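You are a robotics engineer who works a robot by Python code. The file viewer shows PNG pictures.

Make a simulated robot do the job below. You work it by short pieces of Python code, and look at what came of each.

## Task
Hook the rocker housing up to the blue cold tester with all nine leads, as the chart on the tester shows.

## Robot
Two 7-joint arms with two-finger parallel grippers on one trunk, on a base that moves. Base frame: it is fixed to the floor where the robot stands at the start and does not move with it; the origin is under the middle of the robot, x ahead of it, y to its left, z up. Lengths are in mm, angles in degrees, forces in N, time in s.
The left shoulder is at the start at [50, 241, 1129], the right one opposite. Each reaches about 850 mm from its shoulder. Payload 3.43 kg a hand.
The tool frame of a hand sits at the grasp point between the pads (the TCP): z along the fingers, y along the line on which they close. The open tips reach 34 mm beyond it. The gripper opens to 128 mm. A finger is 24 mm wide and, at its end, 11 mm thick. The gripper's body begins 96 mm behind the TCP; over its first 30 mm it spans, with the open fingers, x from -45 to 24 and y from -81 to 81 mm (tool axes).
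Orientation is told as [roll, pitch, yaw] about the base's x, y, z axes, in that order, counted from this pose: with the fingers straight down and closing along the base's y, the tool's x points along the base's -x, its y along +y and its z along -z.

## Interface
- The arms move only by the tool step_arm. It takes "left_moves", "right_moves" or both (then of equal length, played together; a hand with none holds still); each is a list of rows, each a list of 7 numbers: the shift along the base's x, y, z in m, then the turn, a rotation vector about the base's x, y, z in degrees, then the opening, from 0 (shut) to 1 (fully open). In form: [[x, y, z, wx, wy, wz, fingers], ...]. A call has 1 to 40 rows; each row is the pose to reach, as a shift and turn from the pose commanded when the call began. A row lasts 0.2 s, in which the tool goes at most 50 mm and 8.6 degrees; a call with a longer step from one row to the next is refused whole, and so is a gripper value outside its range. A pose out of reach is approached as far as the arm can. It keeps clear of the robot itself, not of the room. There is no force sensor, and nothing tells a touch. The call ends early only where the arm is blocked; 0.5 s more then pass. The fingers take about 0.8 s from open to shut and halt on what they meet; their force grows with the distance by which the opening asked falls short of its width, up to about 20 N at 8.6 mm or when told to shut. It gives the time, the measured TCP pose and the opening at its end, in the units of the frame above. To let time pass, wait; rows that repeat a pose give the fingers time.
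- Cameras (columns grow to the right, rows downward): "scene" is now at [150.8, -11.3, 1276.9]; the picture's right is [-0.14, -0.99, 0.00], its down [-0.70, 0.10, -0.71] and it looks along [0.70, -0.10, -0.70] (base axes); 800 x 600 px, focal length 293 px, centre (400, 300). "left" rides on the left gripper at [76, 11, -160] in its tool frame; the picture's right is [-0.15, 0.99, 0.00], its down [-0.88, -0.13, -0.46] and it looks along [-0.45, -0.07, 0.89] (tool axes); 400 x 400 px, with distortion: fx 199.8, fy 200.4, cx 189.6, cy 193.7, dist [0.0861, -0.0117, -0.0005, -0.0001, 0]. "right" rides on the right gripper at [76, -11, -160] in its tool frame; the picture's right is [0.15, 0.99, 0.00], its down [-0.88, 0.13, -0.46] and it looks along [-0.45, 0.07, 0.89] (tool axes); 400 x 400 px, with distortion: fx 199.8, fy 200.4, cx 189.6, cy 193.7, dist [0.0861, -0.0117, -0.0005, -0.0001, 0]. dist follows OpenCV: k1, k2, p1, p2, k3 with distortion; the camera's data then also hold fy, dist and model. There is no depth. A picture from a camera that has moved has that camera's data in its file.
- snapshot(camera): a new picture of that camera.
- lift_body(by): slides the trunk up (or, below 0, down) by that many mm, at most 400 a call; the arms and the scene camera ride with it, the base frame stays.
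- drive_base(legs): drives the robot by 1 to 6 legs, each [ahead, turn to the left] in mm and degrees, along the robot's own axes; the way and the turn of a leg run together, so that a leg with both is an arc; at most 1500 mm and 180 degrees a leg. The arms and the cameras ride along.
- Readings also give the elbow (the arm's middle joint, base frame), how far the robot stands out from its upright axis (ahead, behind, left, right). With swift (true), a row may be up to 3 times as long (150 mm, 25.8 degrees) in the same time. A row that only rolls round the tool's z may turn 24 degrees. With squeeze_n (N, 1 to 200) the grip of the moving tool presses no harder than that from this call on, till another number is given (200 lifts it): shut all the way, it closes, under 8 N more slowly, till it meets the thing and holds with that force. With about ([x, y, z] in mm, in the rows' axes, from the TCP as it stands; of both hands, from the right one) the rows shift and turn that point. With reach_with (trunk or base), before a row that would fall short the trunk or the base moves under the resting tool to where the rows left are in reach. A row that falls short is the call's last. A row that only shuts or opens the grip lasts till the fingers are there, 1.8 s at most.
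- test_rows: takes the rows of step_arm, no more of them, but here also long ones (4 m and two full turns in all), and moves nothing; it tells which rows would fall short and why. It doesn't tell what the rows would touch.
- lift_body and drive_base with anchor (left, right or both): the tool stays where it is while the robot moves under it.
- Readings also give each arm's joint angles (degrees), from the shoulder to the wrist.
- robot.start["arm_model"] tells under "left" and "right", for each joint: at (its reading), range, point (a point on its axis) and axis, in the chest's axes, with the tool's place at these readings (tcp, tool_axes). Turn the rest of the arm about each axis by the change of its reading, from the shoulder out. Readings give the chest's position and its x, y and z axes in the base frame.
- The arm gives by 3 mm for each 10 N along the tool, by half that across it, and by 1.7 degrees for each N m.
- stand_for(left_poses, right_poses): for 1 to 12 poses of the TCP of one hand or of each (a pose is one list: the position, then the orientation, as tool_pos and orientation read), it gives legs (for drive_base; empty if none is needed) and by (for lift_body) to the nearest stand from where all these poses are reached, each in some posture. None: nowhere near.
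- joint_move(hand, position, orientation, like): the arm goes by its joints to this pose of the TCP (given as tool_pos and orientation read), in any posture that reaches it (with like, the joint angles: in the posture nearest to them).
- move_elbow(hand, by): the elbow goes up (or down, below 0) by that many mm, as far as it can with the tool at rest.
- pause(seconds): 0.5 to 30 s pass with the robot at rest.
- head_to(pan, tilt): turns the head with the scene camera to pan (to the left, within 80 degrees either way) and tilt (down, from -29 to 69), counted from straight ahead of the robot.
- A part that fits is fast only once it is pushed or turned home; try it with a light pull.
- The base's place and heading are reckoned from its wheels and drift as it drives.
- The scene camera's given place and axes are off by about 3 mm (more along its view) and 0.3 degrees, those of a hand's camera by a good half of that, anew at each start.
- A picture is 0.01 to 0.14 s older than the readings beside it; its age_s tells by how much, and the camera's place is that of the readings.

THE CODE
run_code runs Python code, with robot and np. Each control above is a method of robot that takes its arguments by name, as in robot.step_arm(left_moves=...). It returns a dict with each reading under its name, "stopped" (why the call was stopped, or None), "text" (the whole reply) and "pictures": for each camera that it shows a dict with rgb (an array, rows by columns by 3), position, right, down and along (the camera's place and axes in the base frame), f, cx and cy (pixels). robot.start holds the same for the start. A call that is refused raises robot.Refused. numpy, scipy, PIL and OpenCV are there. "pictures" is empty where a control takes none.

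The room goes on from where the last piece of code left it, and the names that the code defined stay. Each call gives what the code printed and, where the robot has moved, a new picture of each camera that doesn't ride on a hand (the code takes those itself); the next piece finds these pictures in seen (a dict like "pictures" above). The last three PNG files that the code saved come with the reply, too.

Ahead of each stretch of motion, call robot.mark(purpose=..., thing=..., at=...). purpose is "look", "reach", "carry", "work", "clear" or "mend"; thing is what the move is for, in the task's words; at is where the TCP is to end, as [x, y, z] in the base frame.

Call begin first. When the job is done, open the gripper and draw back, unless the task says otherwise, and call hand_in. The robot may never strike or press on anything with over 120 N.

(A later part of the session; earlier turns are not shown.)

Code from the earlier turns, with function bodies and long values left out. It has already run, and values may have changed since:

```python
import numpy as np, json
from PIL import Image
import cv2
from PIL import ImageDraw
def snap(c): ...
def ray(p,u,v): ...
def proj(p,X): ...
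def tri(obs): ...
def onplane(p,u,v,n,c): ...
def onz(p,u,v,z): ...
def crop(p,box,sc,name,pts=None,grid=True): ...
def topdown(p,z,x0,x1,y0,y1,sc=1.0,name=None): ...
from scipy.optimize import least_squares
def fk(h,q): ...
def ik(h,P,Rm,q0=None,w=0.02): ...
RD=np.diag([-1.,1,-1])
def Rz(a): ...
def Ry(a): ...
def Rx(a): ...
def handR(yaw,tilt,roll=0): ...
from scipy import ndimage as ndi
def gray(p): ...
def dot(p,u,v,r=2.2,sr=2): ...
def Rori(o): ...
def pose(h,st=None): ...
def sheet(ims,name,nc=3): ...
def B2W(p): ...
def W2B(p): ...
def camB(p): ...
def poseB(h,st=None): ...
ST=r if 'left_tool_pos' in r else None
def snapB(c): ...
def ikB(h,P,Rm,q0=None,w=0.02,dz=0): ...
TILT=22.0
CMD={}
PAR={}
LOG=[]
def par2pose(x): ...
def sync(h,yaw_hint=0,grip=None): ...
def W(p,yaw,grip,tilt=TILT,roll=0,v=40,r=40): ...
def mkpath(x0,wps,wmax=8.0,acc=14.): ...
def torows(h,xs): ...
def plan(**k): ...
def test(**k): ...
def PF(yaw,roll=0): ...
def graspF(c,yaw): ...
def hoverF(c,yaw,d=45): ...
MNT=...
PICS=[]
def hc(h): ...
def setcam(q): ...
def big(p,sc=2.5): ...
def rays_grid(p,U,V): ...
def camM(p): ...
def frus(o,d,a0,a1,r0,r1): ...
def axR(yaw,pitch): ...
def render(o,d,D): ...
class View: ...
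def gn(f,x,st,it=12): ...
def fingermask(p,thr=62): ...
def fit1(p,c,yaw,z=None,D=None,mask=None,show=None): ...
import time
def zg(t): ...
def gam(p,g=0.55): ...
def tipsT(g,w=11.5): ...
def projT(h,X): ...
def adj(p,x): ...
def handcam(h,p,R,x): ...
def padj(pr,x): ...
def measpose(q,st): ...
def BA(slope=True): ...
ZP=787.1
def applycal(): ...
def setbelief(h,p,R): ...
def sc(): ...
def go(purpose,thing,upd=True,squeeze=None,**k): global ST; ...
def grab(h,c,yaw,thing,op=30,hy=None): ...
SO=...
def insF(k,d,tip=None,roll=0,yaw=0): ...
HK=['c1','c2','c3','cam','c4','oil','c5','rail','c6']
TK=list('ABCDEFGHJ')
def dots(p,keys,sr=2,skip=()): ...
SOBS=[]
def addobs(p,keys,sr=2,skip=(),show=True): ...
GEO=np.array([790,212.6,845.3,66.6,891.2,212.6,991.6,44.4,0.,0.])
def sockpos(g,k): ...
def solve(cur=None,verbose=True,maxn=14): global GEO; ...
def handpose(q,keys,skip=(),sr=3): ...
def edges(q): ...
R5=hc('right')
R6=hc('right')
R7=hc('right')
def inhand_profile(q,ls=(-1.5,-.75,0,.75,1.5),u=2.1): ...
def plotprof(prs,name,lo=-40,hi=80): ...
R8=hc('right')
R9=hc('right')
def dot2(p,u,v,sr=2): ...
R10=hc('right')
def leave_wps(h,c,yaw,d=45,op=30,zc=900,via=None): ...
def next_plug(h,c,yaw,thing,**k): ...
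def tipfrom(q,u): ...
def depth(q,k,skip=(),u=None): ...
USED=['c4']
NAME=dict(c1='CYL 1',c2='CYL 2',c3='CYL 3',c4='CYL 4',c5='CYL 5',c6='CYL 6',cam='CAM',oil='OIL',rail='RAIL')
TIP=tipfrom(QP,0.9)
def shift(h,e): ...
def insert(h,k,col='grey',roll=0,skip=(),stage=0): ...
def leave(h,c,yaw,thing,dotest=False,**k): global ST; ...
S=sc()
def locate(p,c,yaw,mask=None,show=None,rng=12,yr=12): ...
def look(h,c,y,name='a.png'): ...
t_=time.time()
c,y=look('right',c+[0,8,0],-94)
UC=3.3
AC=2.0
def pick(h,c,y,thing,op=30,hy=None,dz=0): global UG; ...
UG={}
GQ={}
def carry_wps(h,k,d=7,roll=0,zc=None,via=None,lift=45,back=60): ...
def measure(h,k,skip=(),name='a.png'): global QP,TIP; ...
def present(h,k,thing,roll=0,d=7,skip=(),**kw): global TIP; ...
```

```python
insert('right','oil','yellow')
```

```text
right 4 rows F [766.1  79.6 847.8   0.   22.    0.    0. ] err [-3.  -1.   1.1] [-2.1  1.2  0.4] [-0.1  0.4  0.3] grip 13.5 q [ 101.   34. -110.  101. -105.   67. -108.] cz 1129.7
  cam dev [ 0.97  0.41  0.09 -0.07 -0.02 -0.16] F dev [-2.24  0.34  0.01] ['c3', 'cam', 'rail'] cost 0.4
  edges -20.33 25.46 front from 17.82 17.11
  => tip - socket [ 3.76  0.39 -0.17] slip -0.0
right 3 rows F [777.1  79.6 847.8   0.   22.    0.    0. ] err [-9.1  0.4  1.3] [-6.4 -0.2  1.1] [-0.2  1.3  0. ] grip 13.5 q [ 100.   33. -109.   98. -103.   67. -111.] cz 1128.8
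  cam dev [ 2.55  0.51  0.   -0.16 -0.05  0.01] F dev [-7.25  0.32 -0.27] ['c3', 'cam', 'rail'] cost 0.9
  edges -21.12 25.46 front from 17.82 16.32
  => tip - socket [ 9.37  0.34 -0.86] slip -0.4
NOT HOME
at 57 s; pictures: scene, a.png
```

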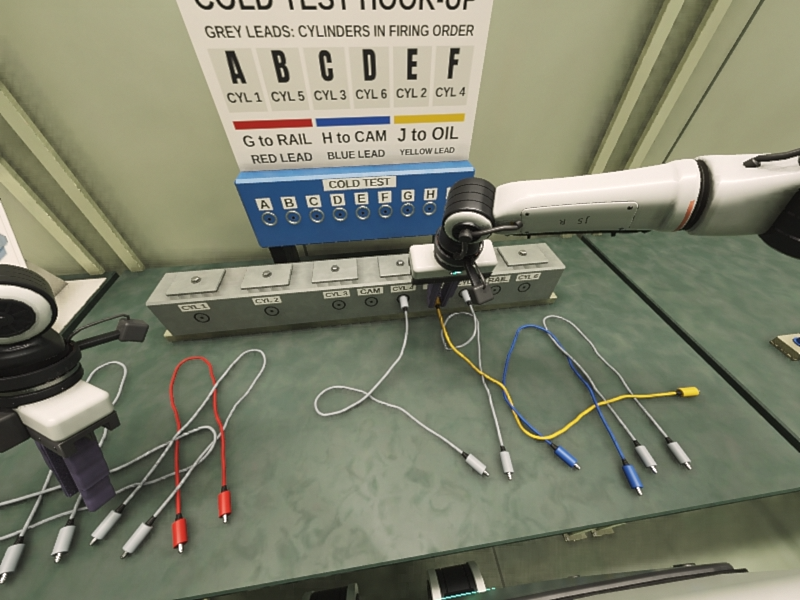

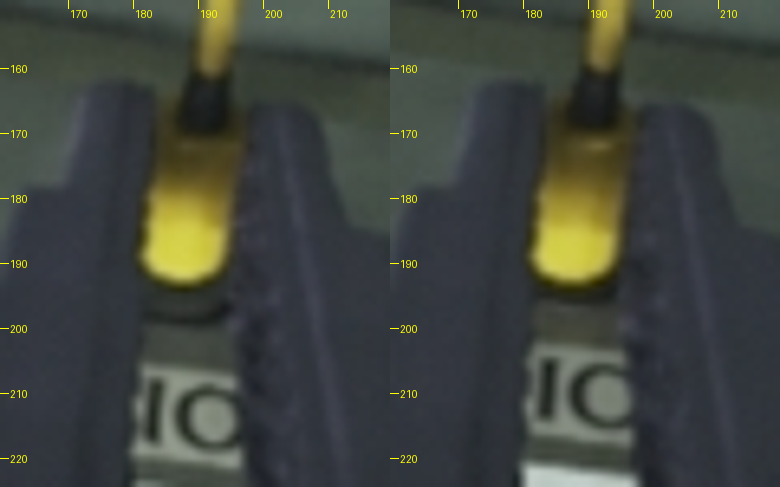

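```python
def seatgap(q):
    j,f=edges(q);h=q['name'];Rp=RD.T@Ry(TILT);aa=np.arange(-40,80,.25);out=[]
    for l in(-2,0,2):
        prof=[]
        for dl in(-.7,0,.7):
            uv=projT(h,np.array([0,0,34])+np.stack([aa,np.full_like(aa,l+dl),np.full_like(aa,2.1)],1)@Rp.T)
            prof.append(ndi.map_coordinates(q['rgb'].astype(float)[...,:2].mean(2),[uv[:,1],uv[:,0]],order=3))
        g=np.gradient(ndi.gaussian_filter1d(np.mean(prof,0),2));m=np.where((aa>f+12)&(aa<f+32))[0]
        pk=[i for i in m if g[i]>=g[i-1] and g[i]>g[i+1] and g[i]>.5*g[m].max()]
        if pk: i=pk[0];out.append(aa[i]+.25*.5*(g[i-1]-g[i+1])/(g[i-1]-2*g[i]+g[i+1]))
    return round(float(np.median(out)-f),2) if out else None
print([seatgap(q) for q in(R5,R6,R7,R8,R9,R10)]);print([seatgap(q) for q in PICS[-14:]])
q=PICS[-1];plotprof([inhand_profile(x) for x in (R9,q)],'a.png',20,80)
```

```text
[14.6, 24.57, 22.86, 17.93, 17.95, 18.26]
[23.37, 27.33, 13.25, 18.92, 19.44, 24.94, 17.42, 17.76, 13.97, 14.05, 17.8, 24.57, 12.52, 18.39]
at 57 s; pictures: a.png
```

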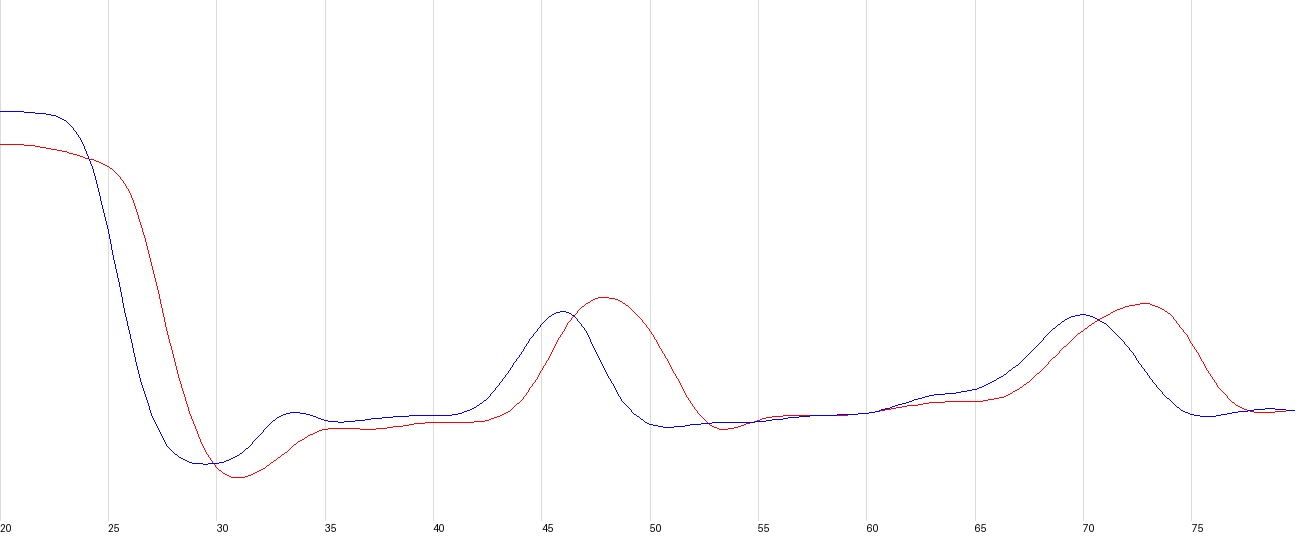

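```python
def pull(h,k,d,sl,col='grey',roll=0,skip=()):
    go('work',col+' lead plug in '+NAME[k]+', light pull',upd=False,**{h:[W(insF(k,-(d-sl-2.0),roll=roll),0,0,roll=roll,v=6)]})
    q=hc(h);d2,sl2=depth(q,k,skip);print('  gap',seatgap(q));return q,d2
q,d2=pull('right','oil',9.37,-.4,'yellow')
sheet([crop(gam(q,.8),(160,150,220,225),6.5,None) for q in PICS[-2:]],'a.png',4)
```

```text
right 2 rows F [767.9  79.6 847.8   0.   22.    0.    0. ] err [-0.4  0.5  1.1] [ 2.2  0.4 -1. ] [-0.3 -0.  -0.1] grip 13.5 q [ 101.   33. -110.  100. -105.   67. -108.] cz 1130.0
  cam dev [ 2.03  0.44 -0.27 -0.04 -0.03  0.05] F dev [ 2.05  0.25 -0.26] ['c3', 'cam', 'rail'] cost 0.6
  edges -20.7 25.17 front from 17.54 16.74
  => tip - socket [ 9.49  0.22 -0.25] slip -0.33
  gap 18.61
at 58 s; pictures: scene, a.png
```

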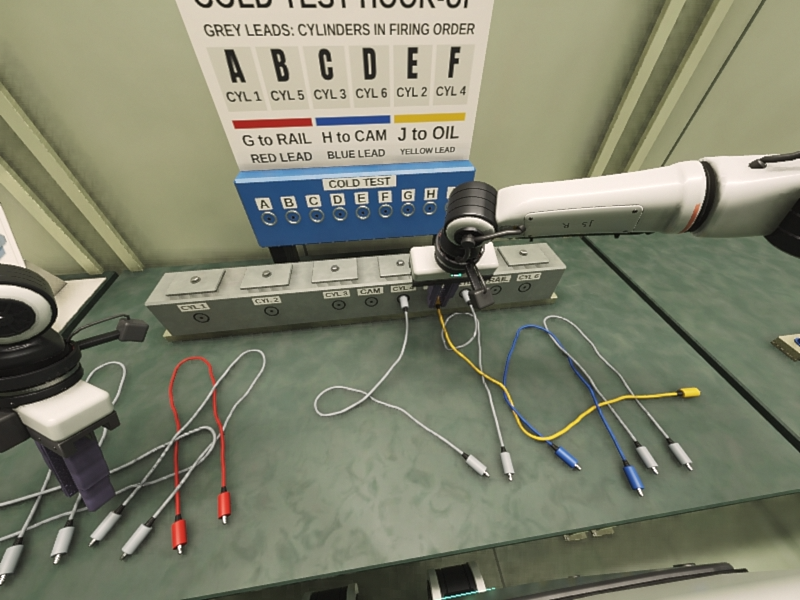

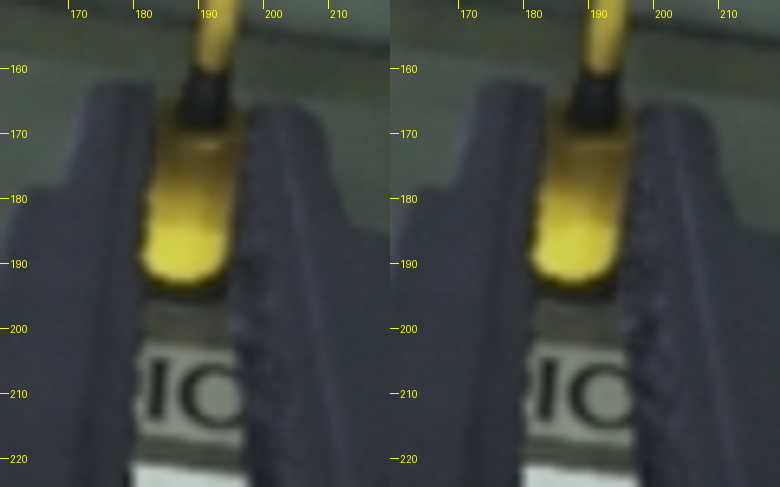

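```python
USED.append('oil');S=sc();crop(S,(430,290,720,510),5.5,'a.png');topdown(S,783,400,800,-420,330,2.2,'b.png');
```

```text
at 58 s; pictures: a.png, b.png
```

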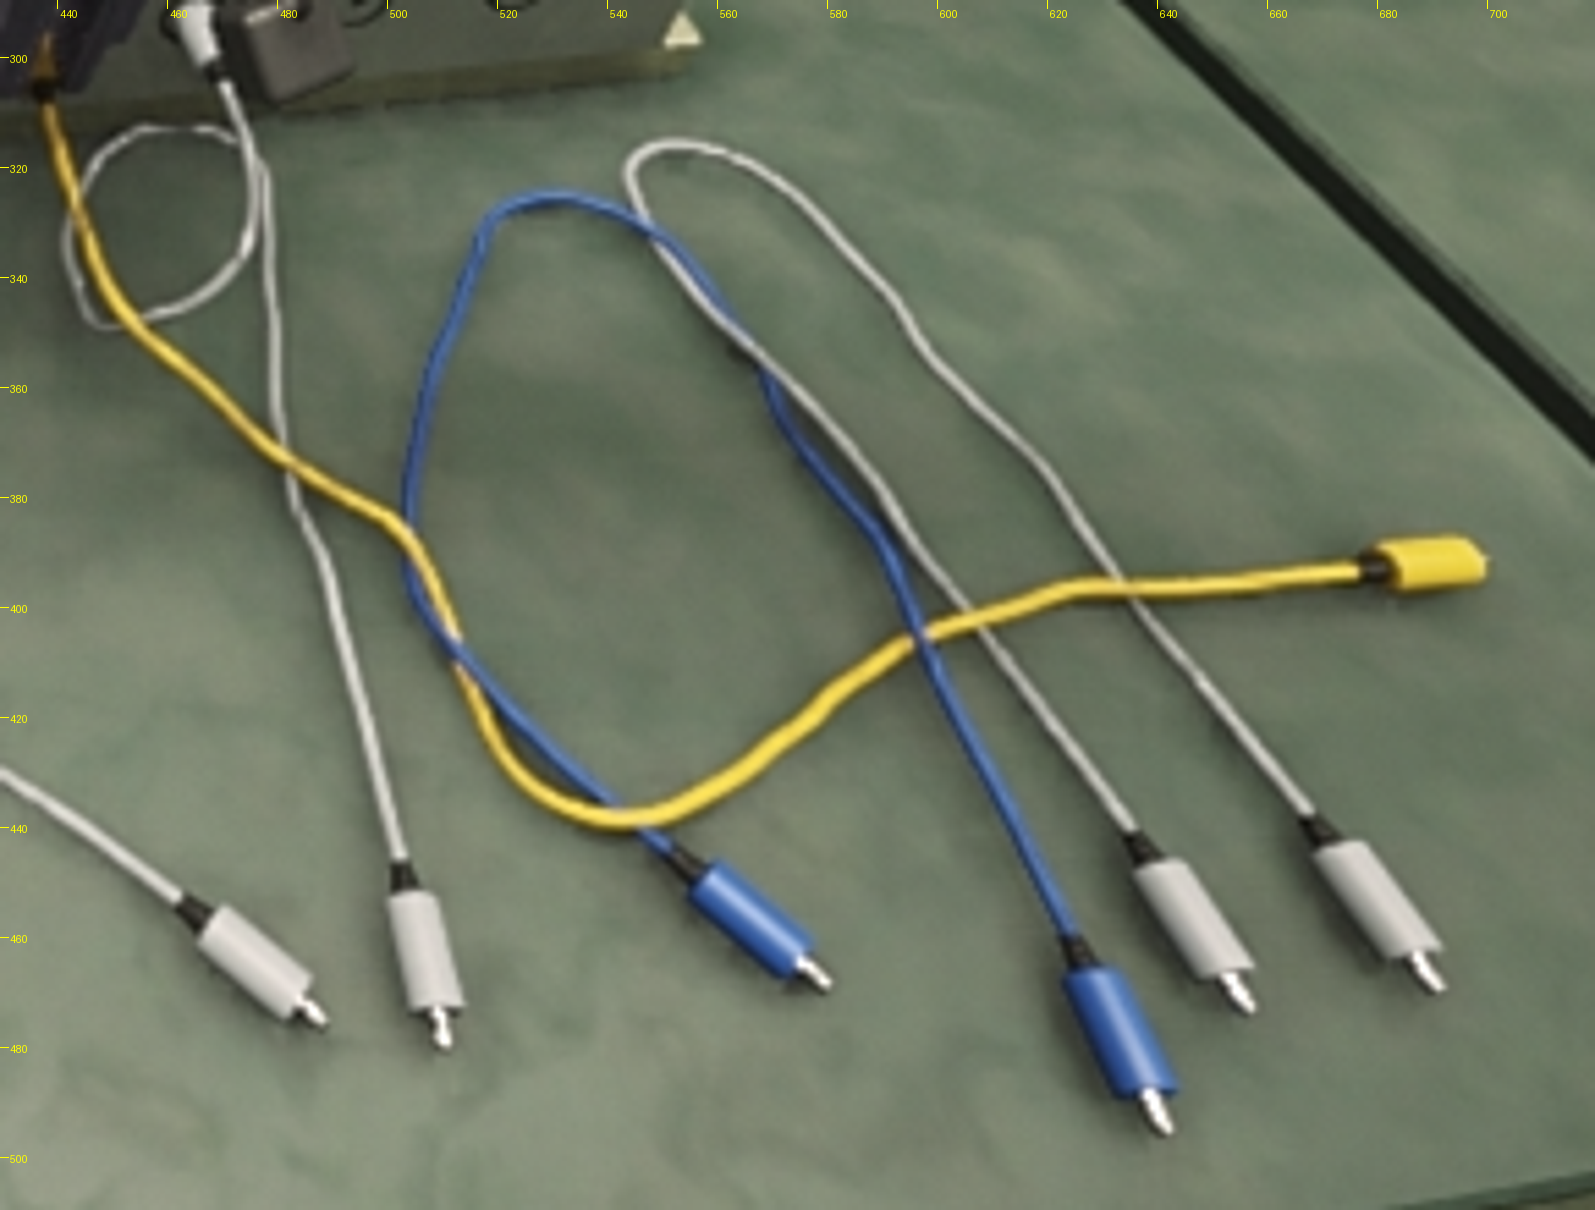

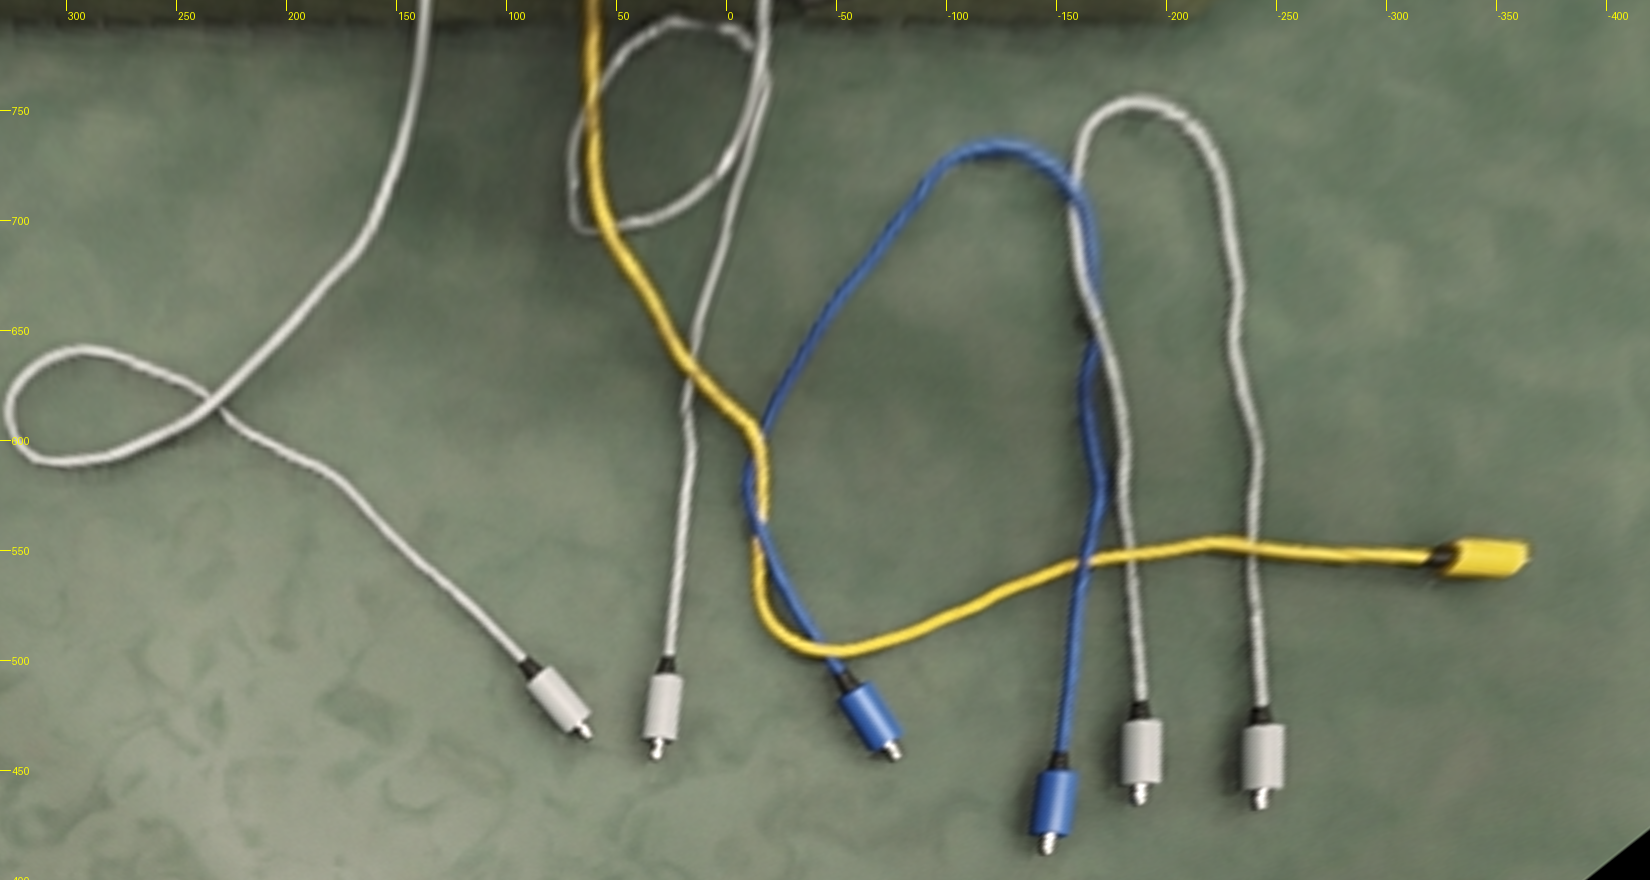

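```python
c,y=locate(S,[437,-145],-187,rng=9)
leave('right',c,y,'blue lead plug')
c,y=look('right',c,y)
```

```text
plug scene [ 434.5 -145.5  787.1] -190.2 e 8.5
right 27 rows F [ 453.1 -148.8  825.5 -190.2   22.     0.    30. ] err [-1.1  0.4 -0.3] [-2.4 -2.1  0.6] [-0.1  0.   0. ] grip 29.5 q [ 107.   85. -119.  122.  -79.   94.   46.] cz 1130.7
 plug right [ 433.2 -146.5  787.1] -188.7 e 3.7
 plug scene [ 434.1 -145.5  787.1] -191.4 e 9.4
at 65 s; pictures: scene, a.png
```

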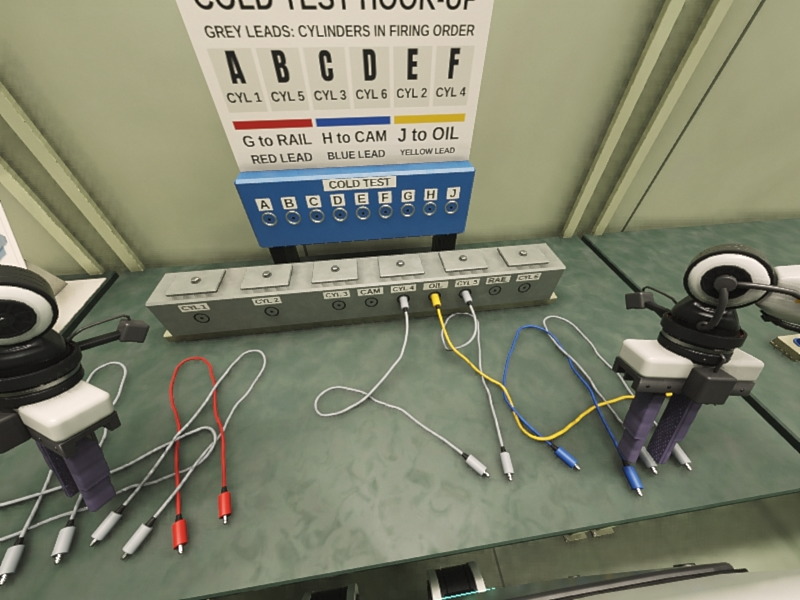

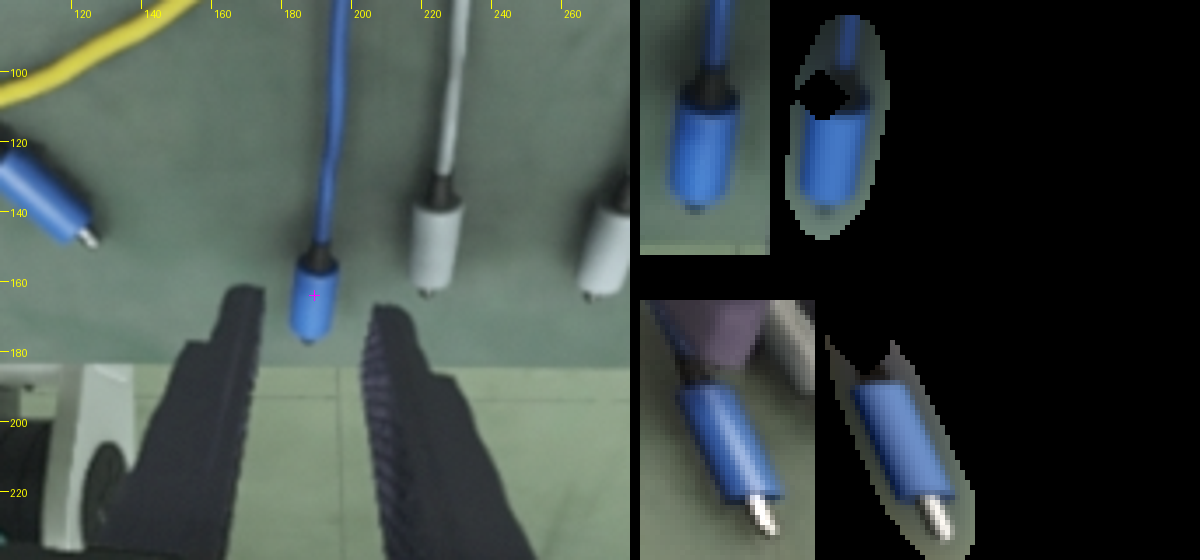

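```python
if pick('right',c+[.3,.3,0],y-.5,'blue lead plug',op=28): present('right','cam','blue lead plug to CAM',via=[[570,0,905]],lift=60)
```

```text
right 5 rows F [ 435.5 -146.5  783.8 -189.2   22.     0.     0. ] err [ 1.8 -0.2  1.3] [-0.3 -0.3  0.6] [ 0.   0.3 -0.2] grip 13.6 q [ 101.   85. -122.  122.  -84.   88.   46.] cz 1130.7
  edges -18.5 25.79 front from 16.39 17.65
  u 2.49 front planned 16.88 seen 17.02 -> u 2.53
  edges -18.5 25.79 front from 16.35 17.61
right 32 rows F [753.3 211.9 846.2   0.   22.    0.    0. ] err [2.  0.5 1.5] [2.1 0.3 0.8] [ 0.2 -0.  -0. ] grip 13.6 q [  98.   13. -105.   90. -105.   72.  -98.] cz 1129.5
right {'c2': (1.2, -0.7), 'c3': (0.2, -0.5)}
GEO [786.8  211.69 848.94  66.08 886.24 211.85 994.45  43.99   0.17  -0.04] sd [0.91 0.55 0.84 0.17 1.38 0.61 0.77 0.13] cost 24.5 n 206
 cal [ 0.72 -0.19 -0.25 -0.   -0.03 -0.05  0.    0.   -0.    0.    0.    0.    0.07 -0.01  0.19  0.01 -0.04  0.02]
 pose corr [ 0.52  0.16  0.02 -0.02 -0.02 -0.15] res {'c2': (0.1, -0.0), 'c3': (-0.1, -0.0)}
  edges -18.99 27.15 front from 17.64 17.13
  grasp edges [-18.5   25.79] tip - socket [-4.08  0.6   0.66]
at 73 s; pictures: scene, a.png
```

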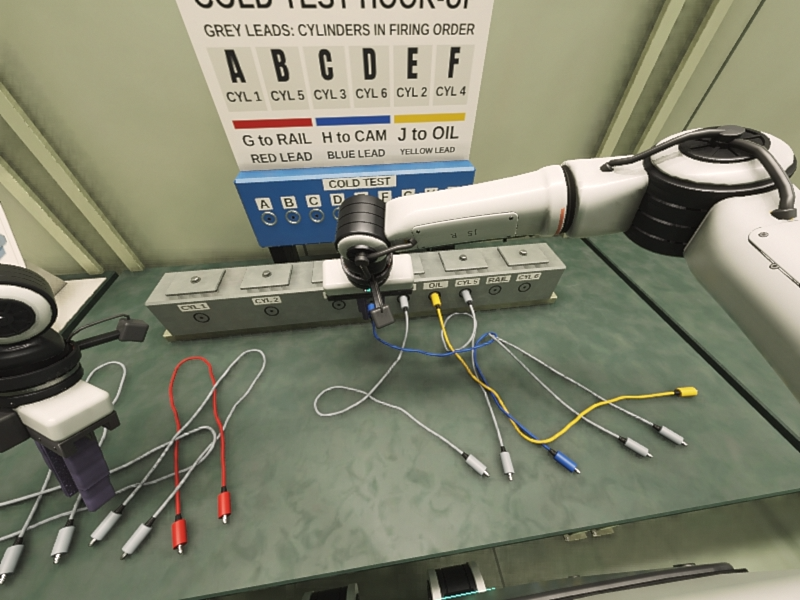

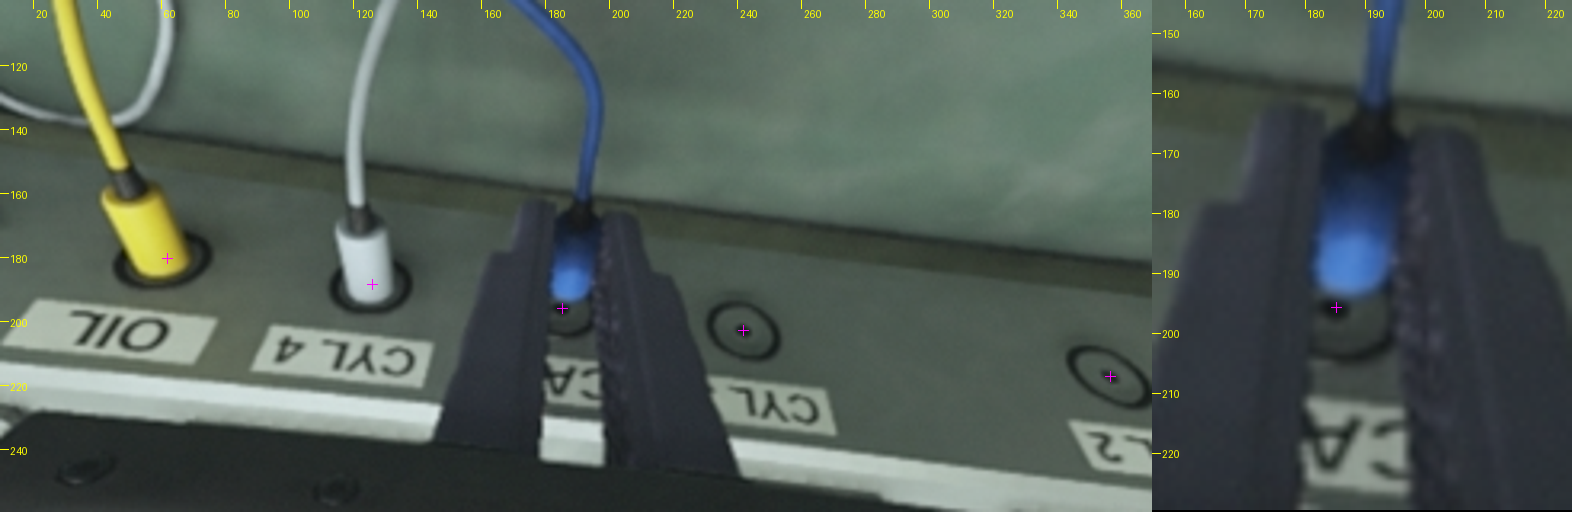

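```python
def frontview(p,n,t0,t1,z0,z1,sc=5):
    ts=np.arange(t1,t0,-1/sc);zs=np.arange(z1,z0,-1/sc);T,Z=np.meshgrid(ts,zs)
    P=np.stack([n-(T.ravel()-212)*np.radians(GEO[8]),T.ravel(),Z.ravel()],1);uv=proj(p,P).reshape(*T.shape,2).astype(np.float32)
    im=Image.fromarray(cv2.remap(gam(p,.8)['rgb'],uv[...,0],uv[...,1],cv2.INTER_CUBIC));d=ImageDraw.Draw(im)
    for t in range(int(np.ceil(t0/10))*10,int(t1),10): d.line([(t1-t)*sc,0,(t1-t)*sc,6],fill='yellow');d.text(((t1-t)*sc,6),str(t),fill='yellow')
    for z in range(int(np.ceil(z0/10))*10,int(z1),10): d.line([0,(z1-z)*sc,6,(z1-z)*sc],fill='yellow');d.text((8,(z1-z)*sc-5),str(z),fill='yellow')
    return im
hs=[o[0] for o in SOBS if o[0]['name']=='right']
sheet([frontview(q,GEO[0],-40,320,825,905,5) for q in (hs[0],hs[2],hs[3])],'a.png',1)
def prof3(q,ch):
    q2=dict(q,rgb=np.repeat(q['rgb'][...,ch:ch+1],3,2));return inhand_profile(q2)
plotprof([prof3(GQ['right'],2),prof3(QP,2),prof3(GQ['right'],1),prof3(QP,1)],'b.png',-30,50)
```

```text
at 73 s; pictures: a.png, b.png
```

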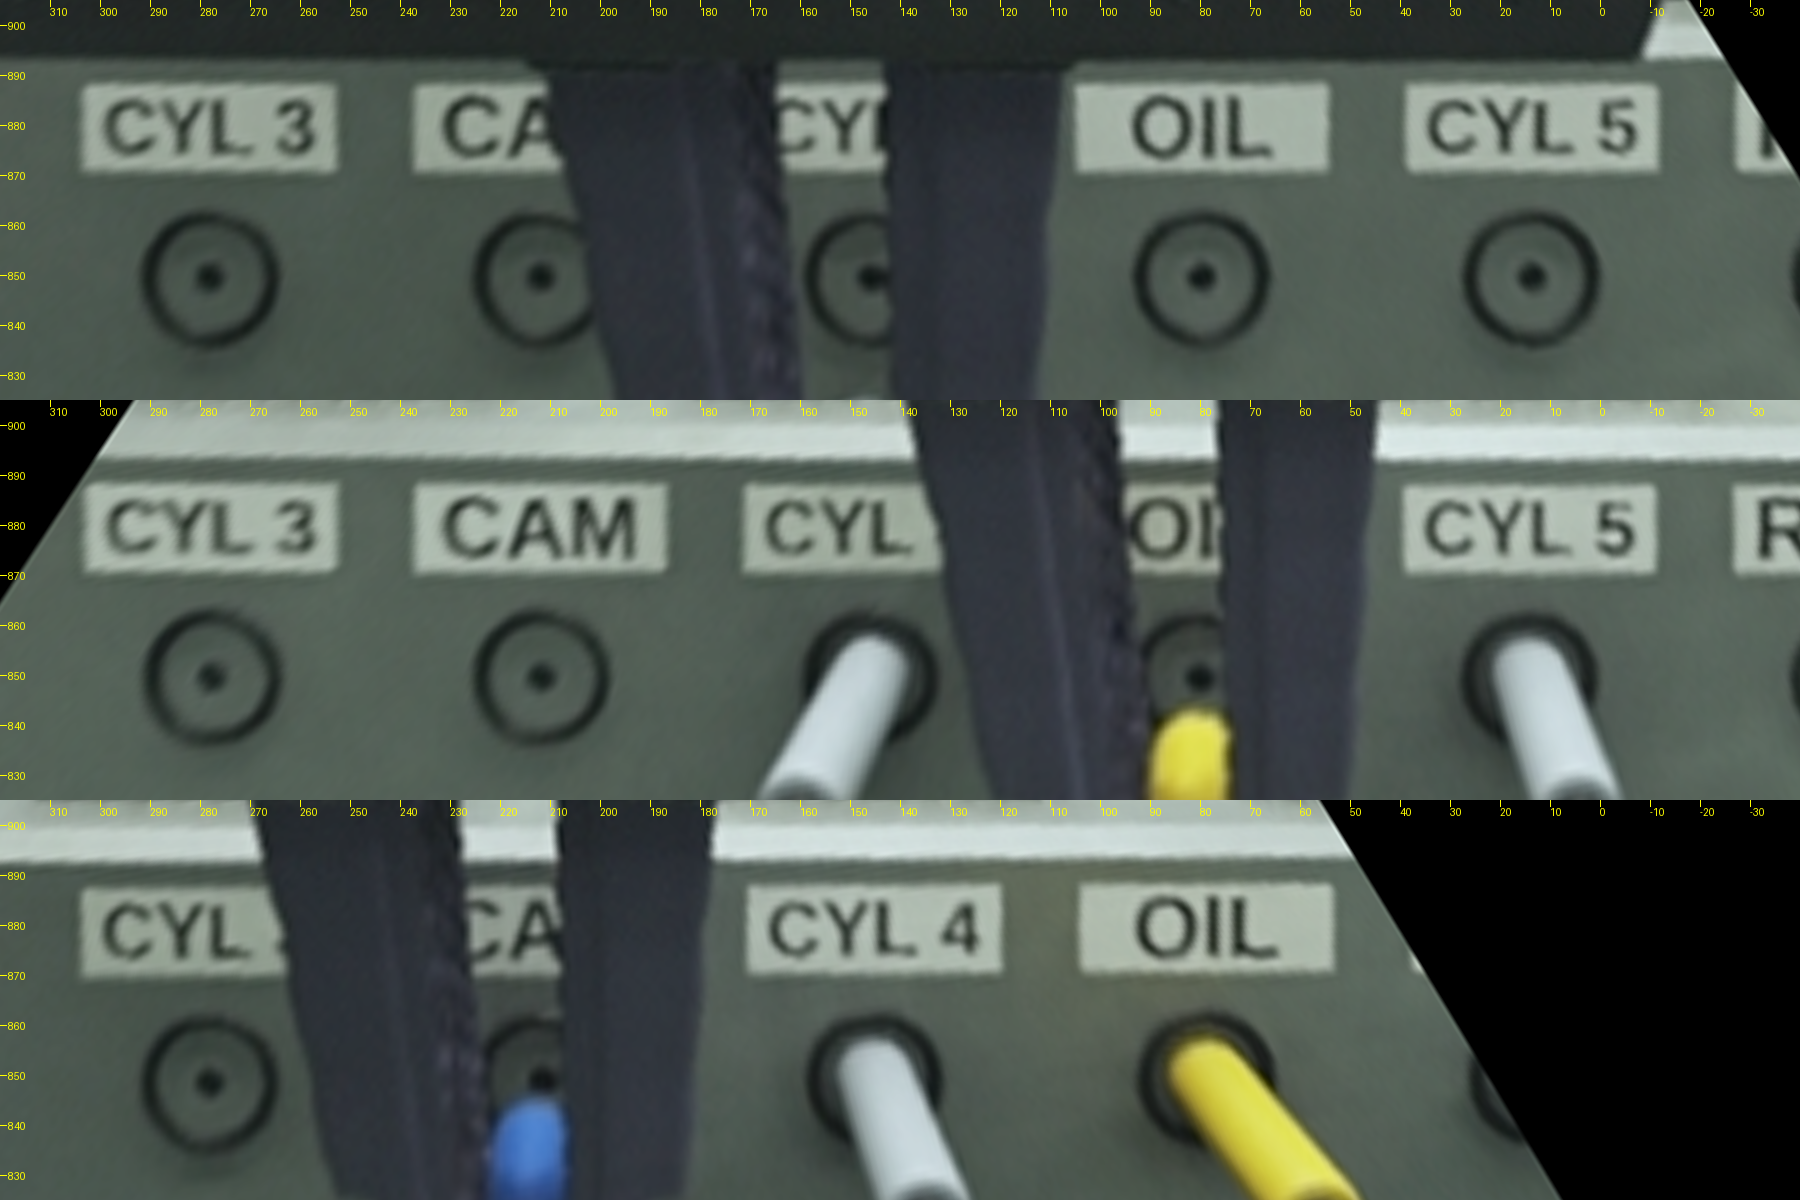

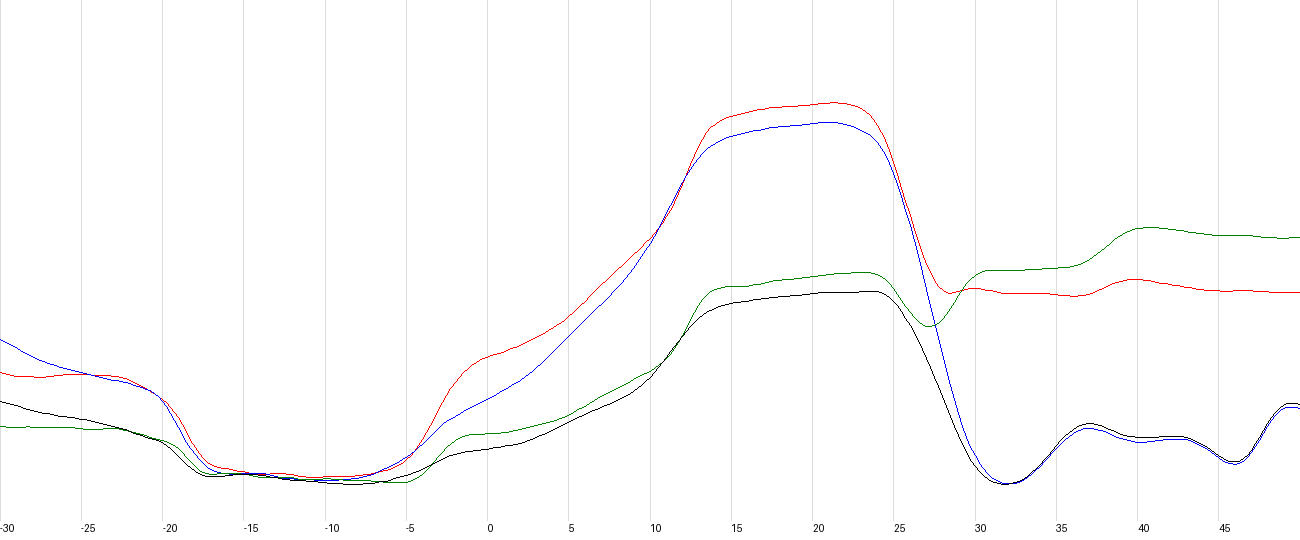

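```python
LAB={'H':np.array([25.3,21.0,38.6]),'T':np.array([16.,19.,43.])}   # half width, lower and upper edge above the hole
def labpts(k):
    hw,z0,z1=LAB['H' if k in HK else 'T'];o=[]
    for t in np.linspace(-hw+4,hw-4,6 if k in HK else 4): o+=[(k,t,0,0),(k,t,0,1)]
    for f in(.3,.5,.7): o+=[(k,0,f,2),(k,0,f,3)]
    return o
def labX(e,L=None):
    k,t,f,s=e;hw,z0,z1=LAB['H' if k in HK else 'T'] if L is None else L
    d,tg={0:([0,t,z0],[0,1,0]),1:([0,t,z1],[0,-1,0]),2:([0,hw,z0+f*(z1-z0)],[0,0,1]),3:([0,-hw,z0+f*(z1-z0)],[0,0,-1])}[s]
    return SO[k]+d,np.array(tg,float),SO[k]+[0,0,(z0+z1)/2]
def labedges(q,keys,sr=2.5):
    g=q['rgb'].astype(float)[...,:2].mean(2);gs=ndi.spline_filter(g);fm=ndi.binary_dilation(fingermask(q),iterations=1) if keys is HK else ndi.binary_dilation(FMASK[q['name']],iterations=2);out=[]
    for k in keys:
        for e in labpts(k):
            X,tg,C=labX(e);u,u2,uc=proj(q,[X,X+tg,C])
            if not(6<u[0]<393 and 6<u[1]<393) or (X-q['position'])@q['along']<30: continue
            t=(u2-u)/np.linalg.norm(u2-u);nn=np.array([-t[1],t[0]]);nn*=np.sign(nn@(uc-u))
            ss=np.arange(-sr-1.5,sr+1.51,.25);P=u+ss[:,None]*nn
            if fm[np.round(P[:,1]).astype(int),np.round(P[:,0]).astype(int)].any(): continue
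            pf=np.mean([ndi.map_coordinates(gs,[P[:,1]+a*t[1],P[:,0]+a*t[0]],order=3,prefilter=False) for a in(-.8,0,.8)],0)
            gr=np.gradient(ndi.gaussian_filter1d(pf,1.5))*4;m=np.where(np.abs(ss)<=sr)[0];i=m[gr[m].argmax()]
            if gr[i]<16 or i in(m[0],m[-1]): continue
            s0=ss[i]+.125*(gr[i-1]-gr[i+1])/(gr[i-1]-2*gr[i]+gr[i+1]);out.append((e,u+s0*nn,nn))
    return out
def camat(q,d):
    m,A=MNT[q['name']];P,R=padj(q['cmd'],d);M=R@A.T;return dict(q,position=P+R@m,right=M[:,0],down=M[:,1],along=M[:,2])
def handpose(q,keys,skip=(),sr=3,sp=1.5,sa=.2,fitlab=False,ret=False):
    d=np.zeros(6);ty='H' if keys is HK else 'T';L=LAB[ty].copy()
    for it in range(2):
        c=camat(q,d);o=dots(c,keys,sr if it==0 else 1,skip);le=labedges(c,keys,3 if it==0 else 1.5)
        if len(o)*4+len(le)<6: return None
        U=np.array([x[1] for x in le]).reshape(-1,2);N=np.array([x[2] for x in le]).reshape(-1,2);X0=np.array([labX(x[0])[0] for x in le]).reshape(-1,3)
        def f(x):
            c=camat(q,x[:6]);r=[x[:6]/[sp,sp,sp,sa,sa,sa]]
            if o: r.append(((np.atleast_2d(proj(c,[SO[k] for k in o]))-np.array(list(o.values())))/.13).ravel())
            if le: r.append(((np.atleast_2d(proj(c,np.array([labX(e[0],x[6:])[0] for e in le]) if fitlab else X0))-U)*N).sum(1)/.35)
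            return np.concatenate(r)
        rs=least_squares(f,np.r_[d,L] if fitlab else d,loss='cauchy',f_scale=2);d=rs.x[:6]
        if fitlab: L=rs.x[6:]
    P,R=padj(q['cmd'],d)
    print('  cam dev',np.round(d,2),'F dev',np.round(P+34*R[:,2]-q['par'][:3],2),list(o),len(le),'edges rms',round(float(np.median(np.abs(rs.fun[-len(le):])))*.35*1.5,2) if le else None,'cost',round(rs.cost,1),np.round(L,2) if fitlab else '')
    return ((P,R),camat(q,d),L) if ret else (P,R)
FMASK={}
Ls=[handpose(q,HK,sk,fitlab=True,ret=True)[2] for q,sk in zip(hs,(['c4'],['c4','c5'],['c4','c5','oil'],USED+['cam']))]
LAB['H']=np.mean(Ls[:3],0);print(LAB)
for q,sk in zip(hs,(['c4'],['c4','c5'],['c4','c5','oil'],USED+['cam'])): handpose(q,HK,sk);handpose(q,HK,HK)
```

```text
cam dev [ 0.13 -0.08 -0.7  -0.04 -0.   -0.07] F dev [ 0.14 -0.12 -0.7 ] ['c3', 'cam', 'oil', 'c5'] 67 edges rms 0.1 cost 2.6 [25.25 21.32 38.72]
  cam dev [ 0.22  0.47  0.2   0.02  0.09 -0.07] F dev [0.17 0.47 0.18] ['cam', 'oil', 'rail', 'c6'] 86 edges rms 0.13 cost 5.3 [25.27 21.33 38.79]
  cam dev [-0.3  -0.6  -0.03 -0.03  0.13  0.04] F dev [-0.37 -0.61 -0.06] ['c3', 'cam', 'rail'] 84 edges rms 0.1 cost 3.7 [25.23 21.27 38.8 ]
  cam dev [ 1.09  0.22 -0.78  0.13 -0.02 -0.13] F dev [ 1.1   0.26 -0.78] ['c2', 'c3'] 63 edges rms 0.11 cost 3.5 [25.28 21.32 38.71]
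{'H': array([25.249, 21.307, 38.77 ]), 'T': array([16., 19., 43.])}
  cam dev [ 0.14 -0.08 -0.65 -0.04  0.03 -0.07] F dev [ 0.12 -0.12 -0.65] ['c3', 'cam', 'oil', 'c5'] 67 edges rms 0.1 cost 2.8 
  cam dev [ 0.13 -0.19 -0.62 -0.04  0.04 -0.05] F dev [ 0.1  -0.22 -0.63] [] 67 edges rms 0.08 cost 2.1 
  cam dev [ 0.22  0.47  0.17  0.02  0.08 -0.06] F dev [0.18 0.46 0.16] ['cam', 'oil', 'rail', 'c6'] 85 edges rms 0.13 cost 5.3 
  cam dev [ 0.25  0.38  0.08 -0.    0.01 -0.06] F dev [0.25 0.37 0.08] [] 85 edges rms 0.1 cost 3.4 
  cam dev [-0.31 -0.59 -0.05 -0.03  0.1   0.04] F dev [-0.36 -0.6  -0.07] ['c3', 'cam', 'rail'] 84 edges rms 0.1 cost 3.9 
  cam dev [-0.25 -0.6  -0.19 -0.04 -0.02  0.03] F dev [-0.24 -0.61 -0.18] [] 84 edges rms 0.09 cost 3.1 
  cam dev [ 1.11  0.2  -0.74  0.13  0.01 -0.12] F dev [ 1.1   0.25 -0.74] ['c2', 'c3'] 63 edges rms 0.11 cost 3.8 
  cam dev [ 1.07  0.1  -0.69  0.17  0.05 -0.06] F dev [ 1.05  0.18 -0.7 ] [] 63 edges rms 0.09 cost 2.9
at 73 s; pictures: none, as the robot has not moved
```

```python
setbelief('right',*handpose(QP,HK,USED+['cam']));TIP=np.array([27.1,0,2.5]);print(PAR['right'][:3]+TIP-SO['cam'])
def insert(h,k,col='grey',roll=0,skip=(),stage=0):
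    th=col+' lead plug into '+NAME[k];qs=[]
    def fin(res):
        sheet([crop(gam(q,.8),(160,150,220,225),6.5,None) for q in qs],'a.png',4);return res
    if stage==0:
        x=PAR[h];d0=(insF(k,0,roll=roll)-x[:3])[0]
        go('work',th,upd=False,**{h:[W(insF(k,d0*.6,roll=roll),0,0,roll=roll,v=4,r=1),W(insF(k,-6,roll=roll),0,0,roll=roll,v=4)]})
        q=hc(h);qs.append(q);d,sl=depth(q,k,skip)
        if d[0]<2.6 or abs(sl)>1.5: print('NOT ENTERED');return fin(False)
    go('work',th,upd=False,**{h:[W(insF(k,-17,roll=roll),0,0,roll=roll,v=4)]})
    q=hc(h);qs.append(q);d,sl=depth(q,k,skip);print('  gap',seatgap(q))
    if d[0]<8.8 or abs(sl)>1.5: print('NOT HOME');return fin(False)
    go('work',th+', light pull',upd=False,**{h:[W(insF(k,-(d[0]-sl-2.0),roll=roll),0,0,roll=roll,v=6)]})
    q=hc(h);qs.append(q);d2,sl2=depth(q,k,skip);print('  gap',seatgap(q))
    ok=d2[0]>d[0]-0.7;print('HOLDS' if ok else 'CAME LOOSE')
    if ok: USED.append(k)
    return fin(ok)
insert('right','cam','blue')
```

```text
cam dev [ 1.11  0.2  -0.74  0.13  0.01 -0.12] F dev [ 1.1   0.25 -0.74] ['c2', 'c3'] 63 edges rms 0.11 cost 3.8 
[-3.791  0.808 -0.146]
right 3 rows F [765.7 211.7 846.4   0.   22.    0.    0. ] err [-3.4 -0.7  0.7] [-3.2 -0.6  1.7] [-0.3  0.3  0.4] grip 13.6 q [  97.   12. -105.   88. -104.   72. -100.] cz 1129.5
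  cam dev [ 0.61  0.12 -0.06 -0.05  0.09 -0.01] F dev [-2.96  0.02 -0.14] ['c2', 'c3'] 62 edges rms 0.11 cost 2.5 
  edges -19.81 26.68 front from 17.23 16.35
  => tip - socket [ 2.74  0.21 -0.32] slip -0.31
right 3 rows F [776.7 211.7 846.4   0.   22.    0.    0. ] err [-8.2 -0.6  2. ] [-5.8  1.5  0.3] [-0.5  0.8  0.4] grip 13.6 q [  97.   11. -105.   85. -103.   72. -102.] cz 1130.1
  cam dev [ 1.77  0.29 -1.8  -0.02  0.05 -0.16] F dev [-6.9   0.08  0.05] ['c2', 'c3'] 60 edges rms 0.1 cost 4.2 
  edges -19.66 26.38 front from 16.94 16.5
  => tip - socket [ 9.76  0.22 -0.35] slip -0.38
  gap 17.92
right 2 rows F [767.8 211.7 846.4   0.   22.    0.    0. ] err [ 1.4 -0.3  0.3] [ 1.5 -0.6  0.4] [-0.3 -0.3  0.3] grip 13.6 q [  97.   12. -105.   87. -104.   72. -101.] cz 1129.5
  cam dev [ 1.85  0.17 -0.17 -0.01  0.05  0.02] F dev [ 1.99  0.08 -0.12] ['c2', 'c3'] 61 edges rms 0.13 cost 3.8 
  edges -19.2 26.32 front from 16.89 16.95
  => tip - socket [ 9.93  0.24 -0.  ] slip -0.18
  gap 18.26
HOLDS
at 76 s; pictures: scene, a.png
```

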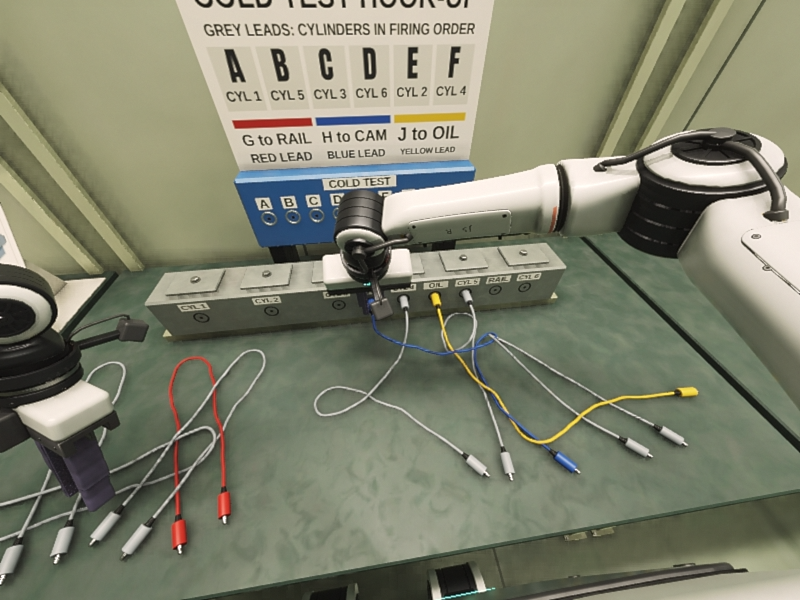

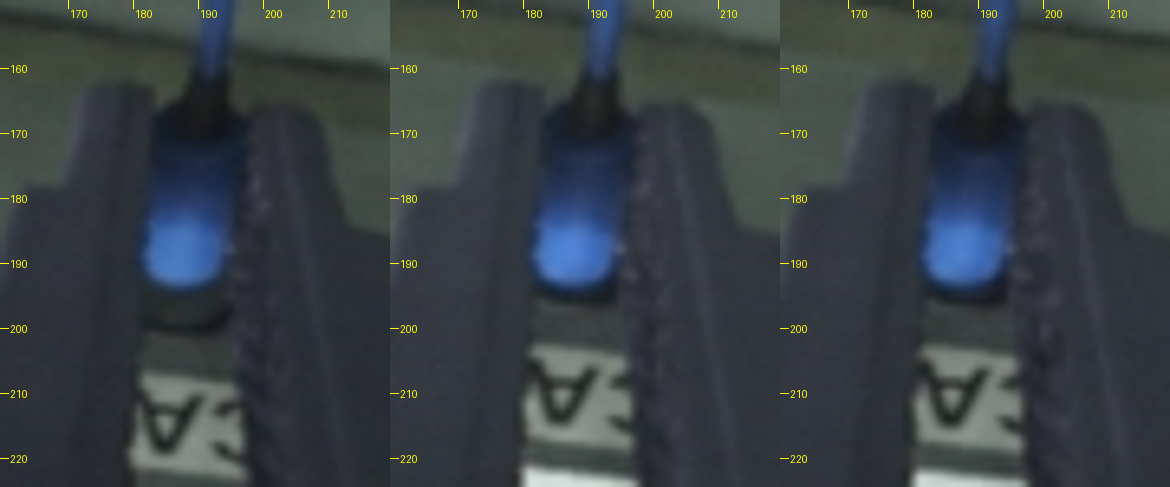

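```python
S=sc();cY,yY=locate(S,[545,-325],-92,rng=15)
leave('right',cY,yY,'yellow lead free plug',via=[640,-80,915],d=55)
c,y=look('left',np.array([476,590,ZP]),-207)
```

```text
plug scene [ 546.5 -332.   787.1] -91.8 e 7.3
right 19 rows F [ 547.2 -309.4  834.8  -91.8   22.     0.    30. ] err [-1.6 -0.7 -0.4] [-0.4 -0.7 -0.6] [0.3 0.5 0.5] grip 29.5 q [ 105.   90. -113.  118. -113.   94.  -60.] cz 1128.3
 plug left [474.9 588.3 787.1] -207.7 e 3.6
 plug scene [475.6 589.6 787.1] -208.2 e 7.8
at 81 s; pictures: scene, a.png
```

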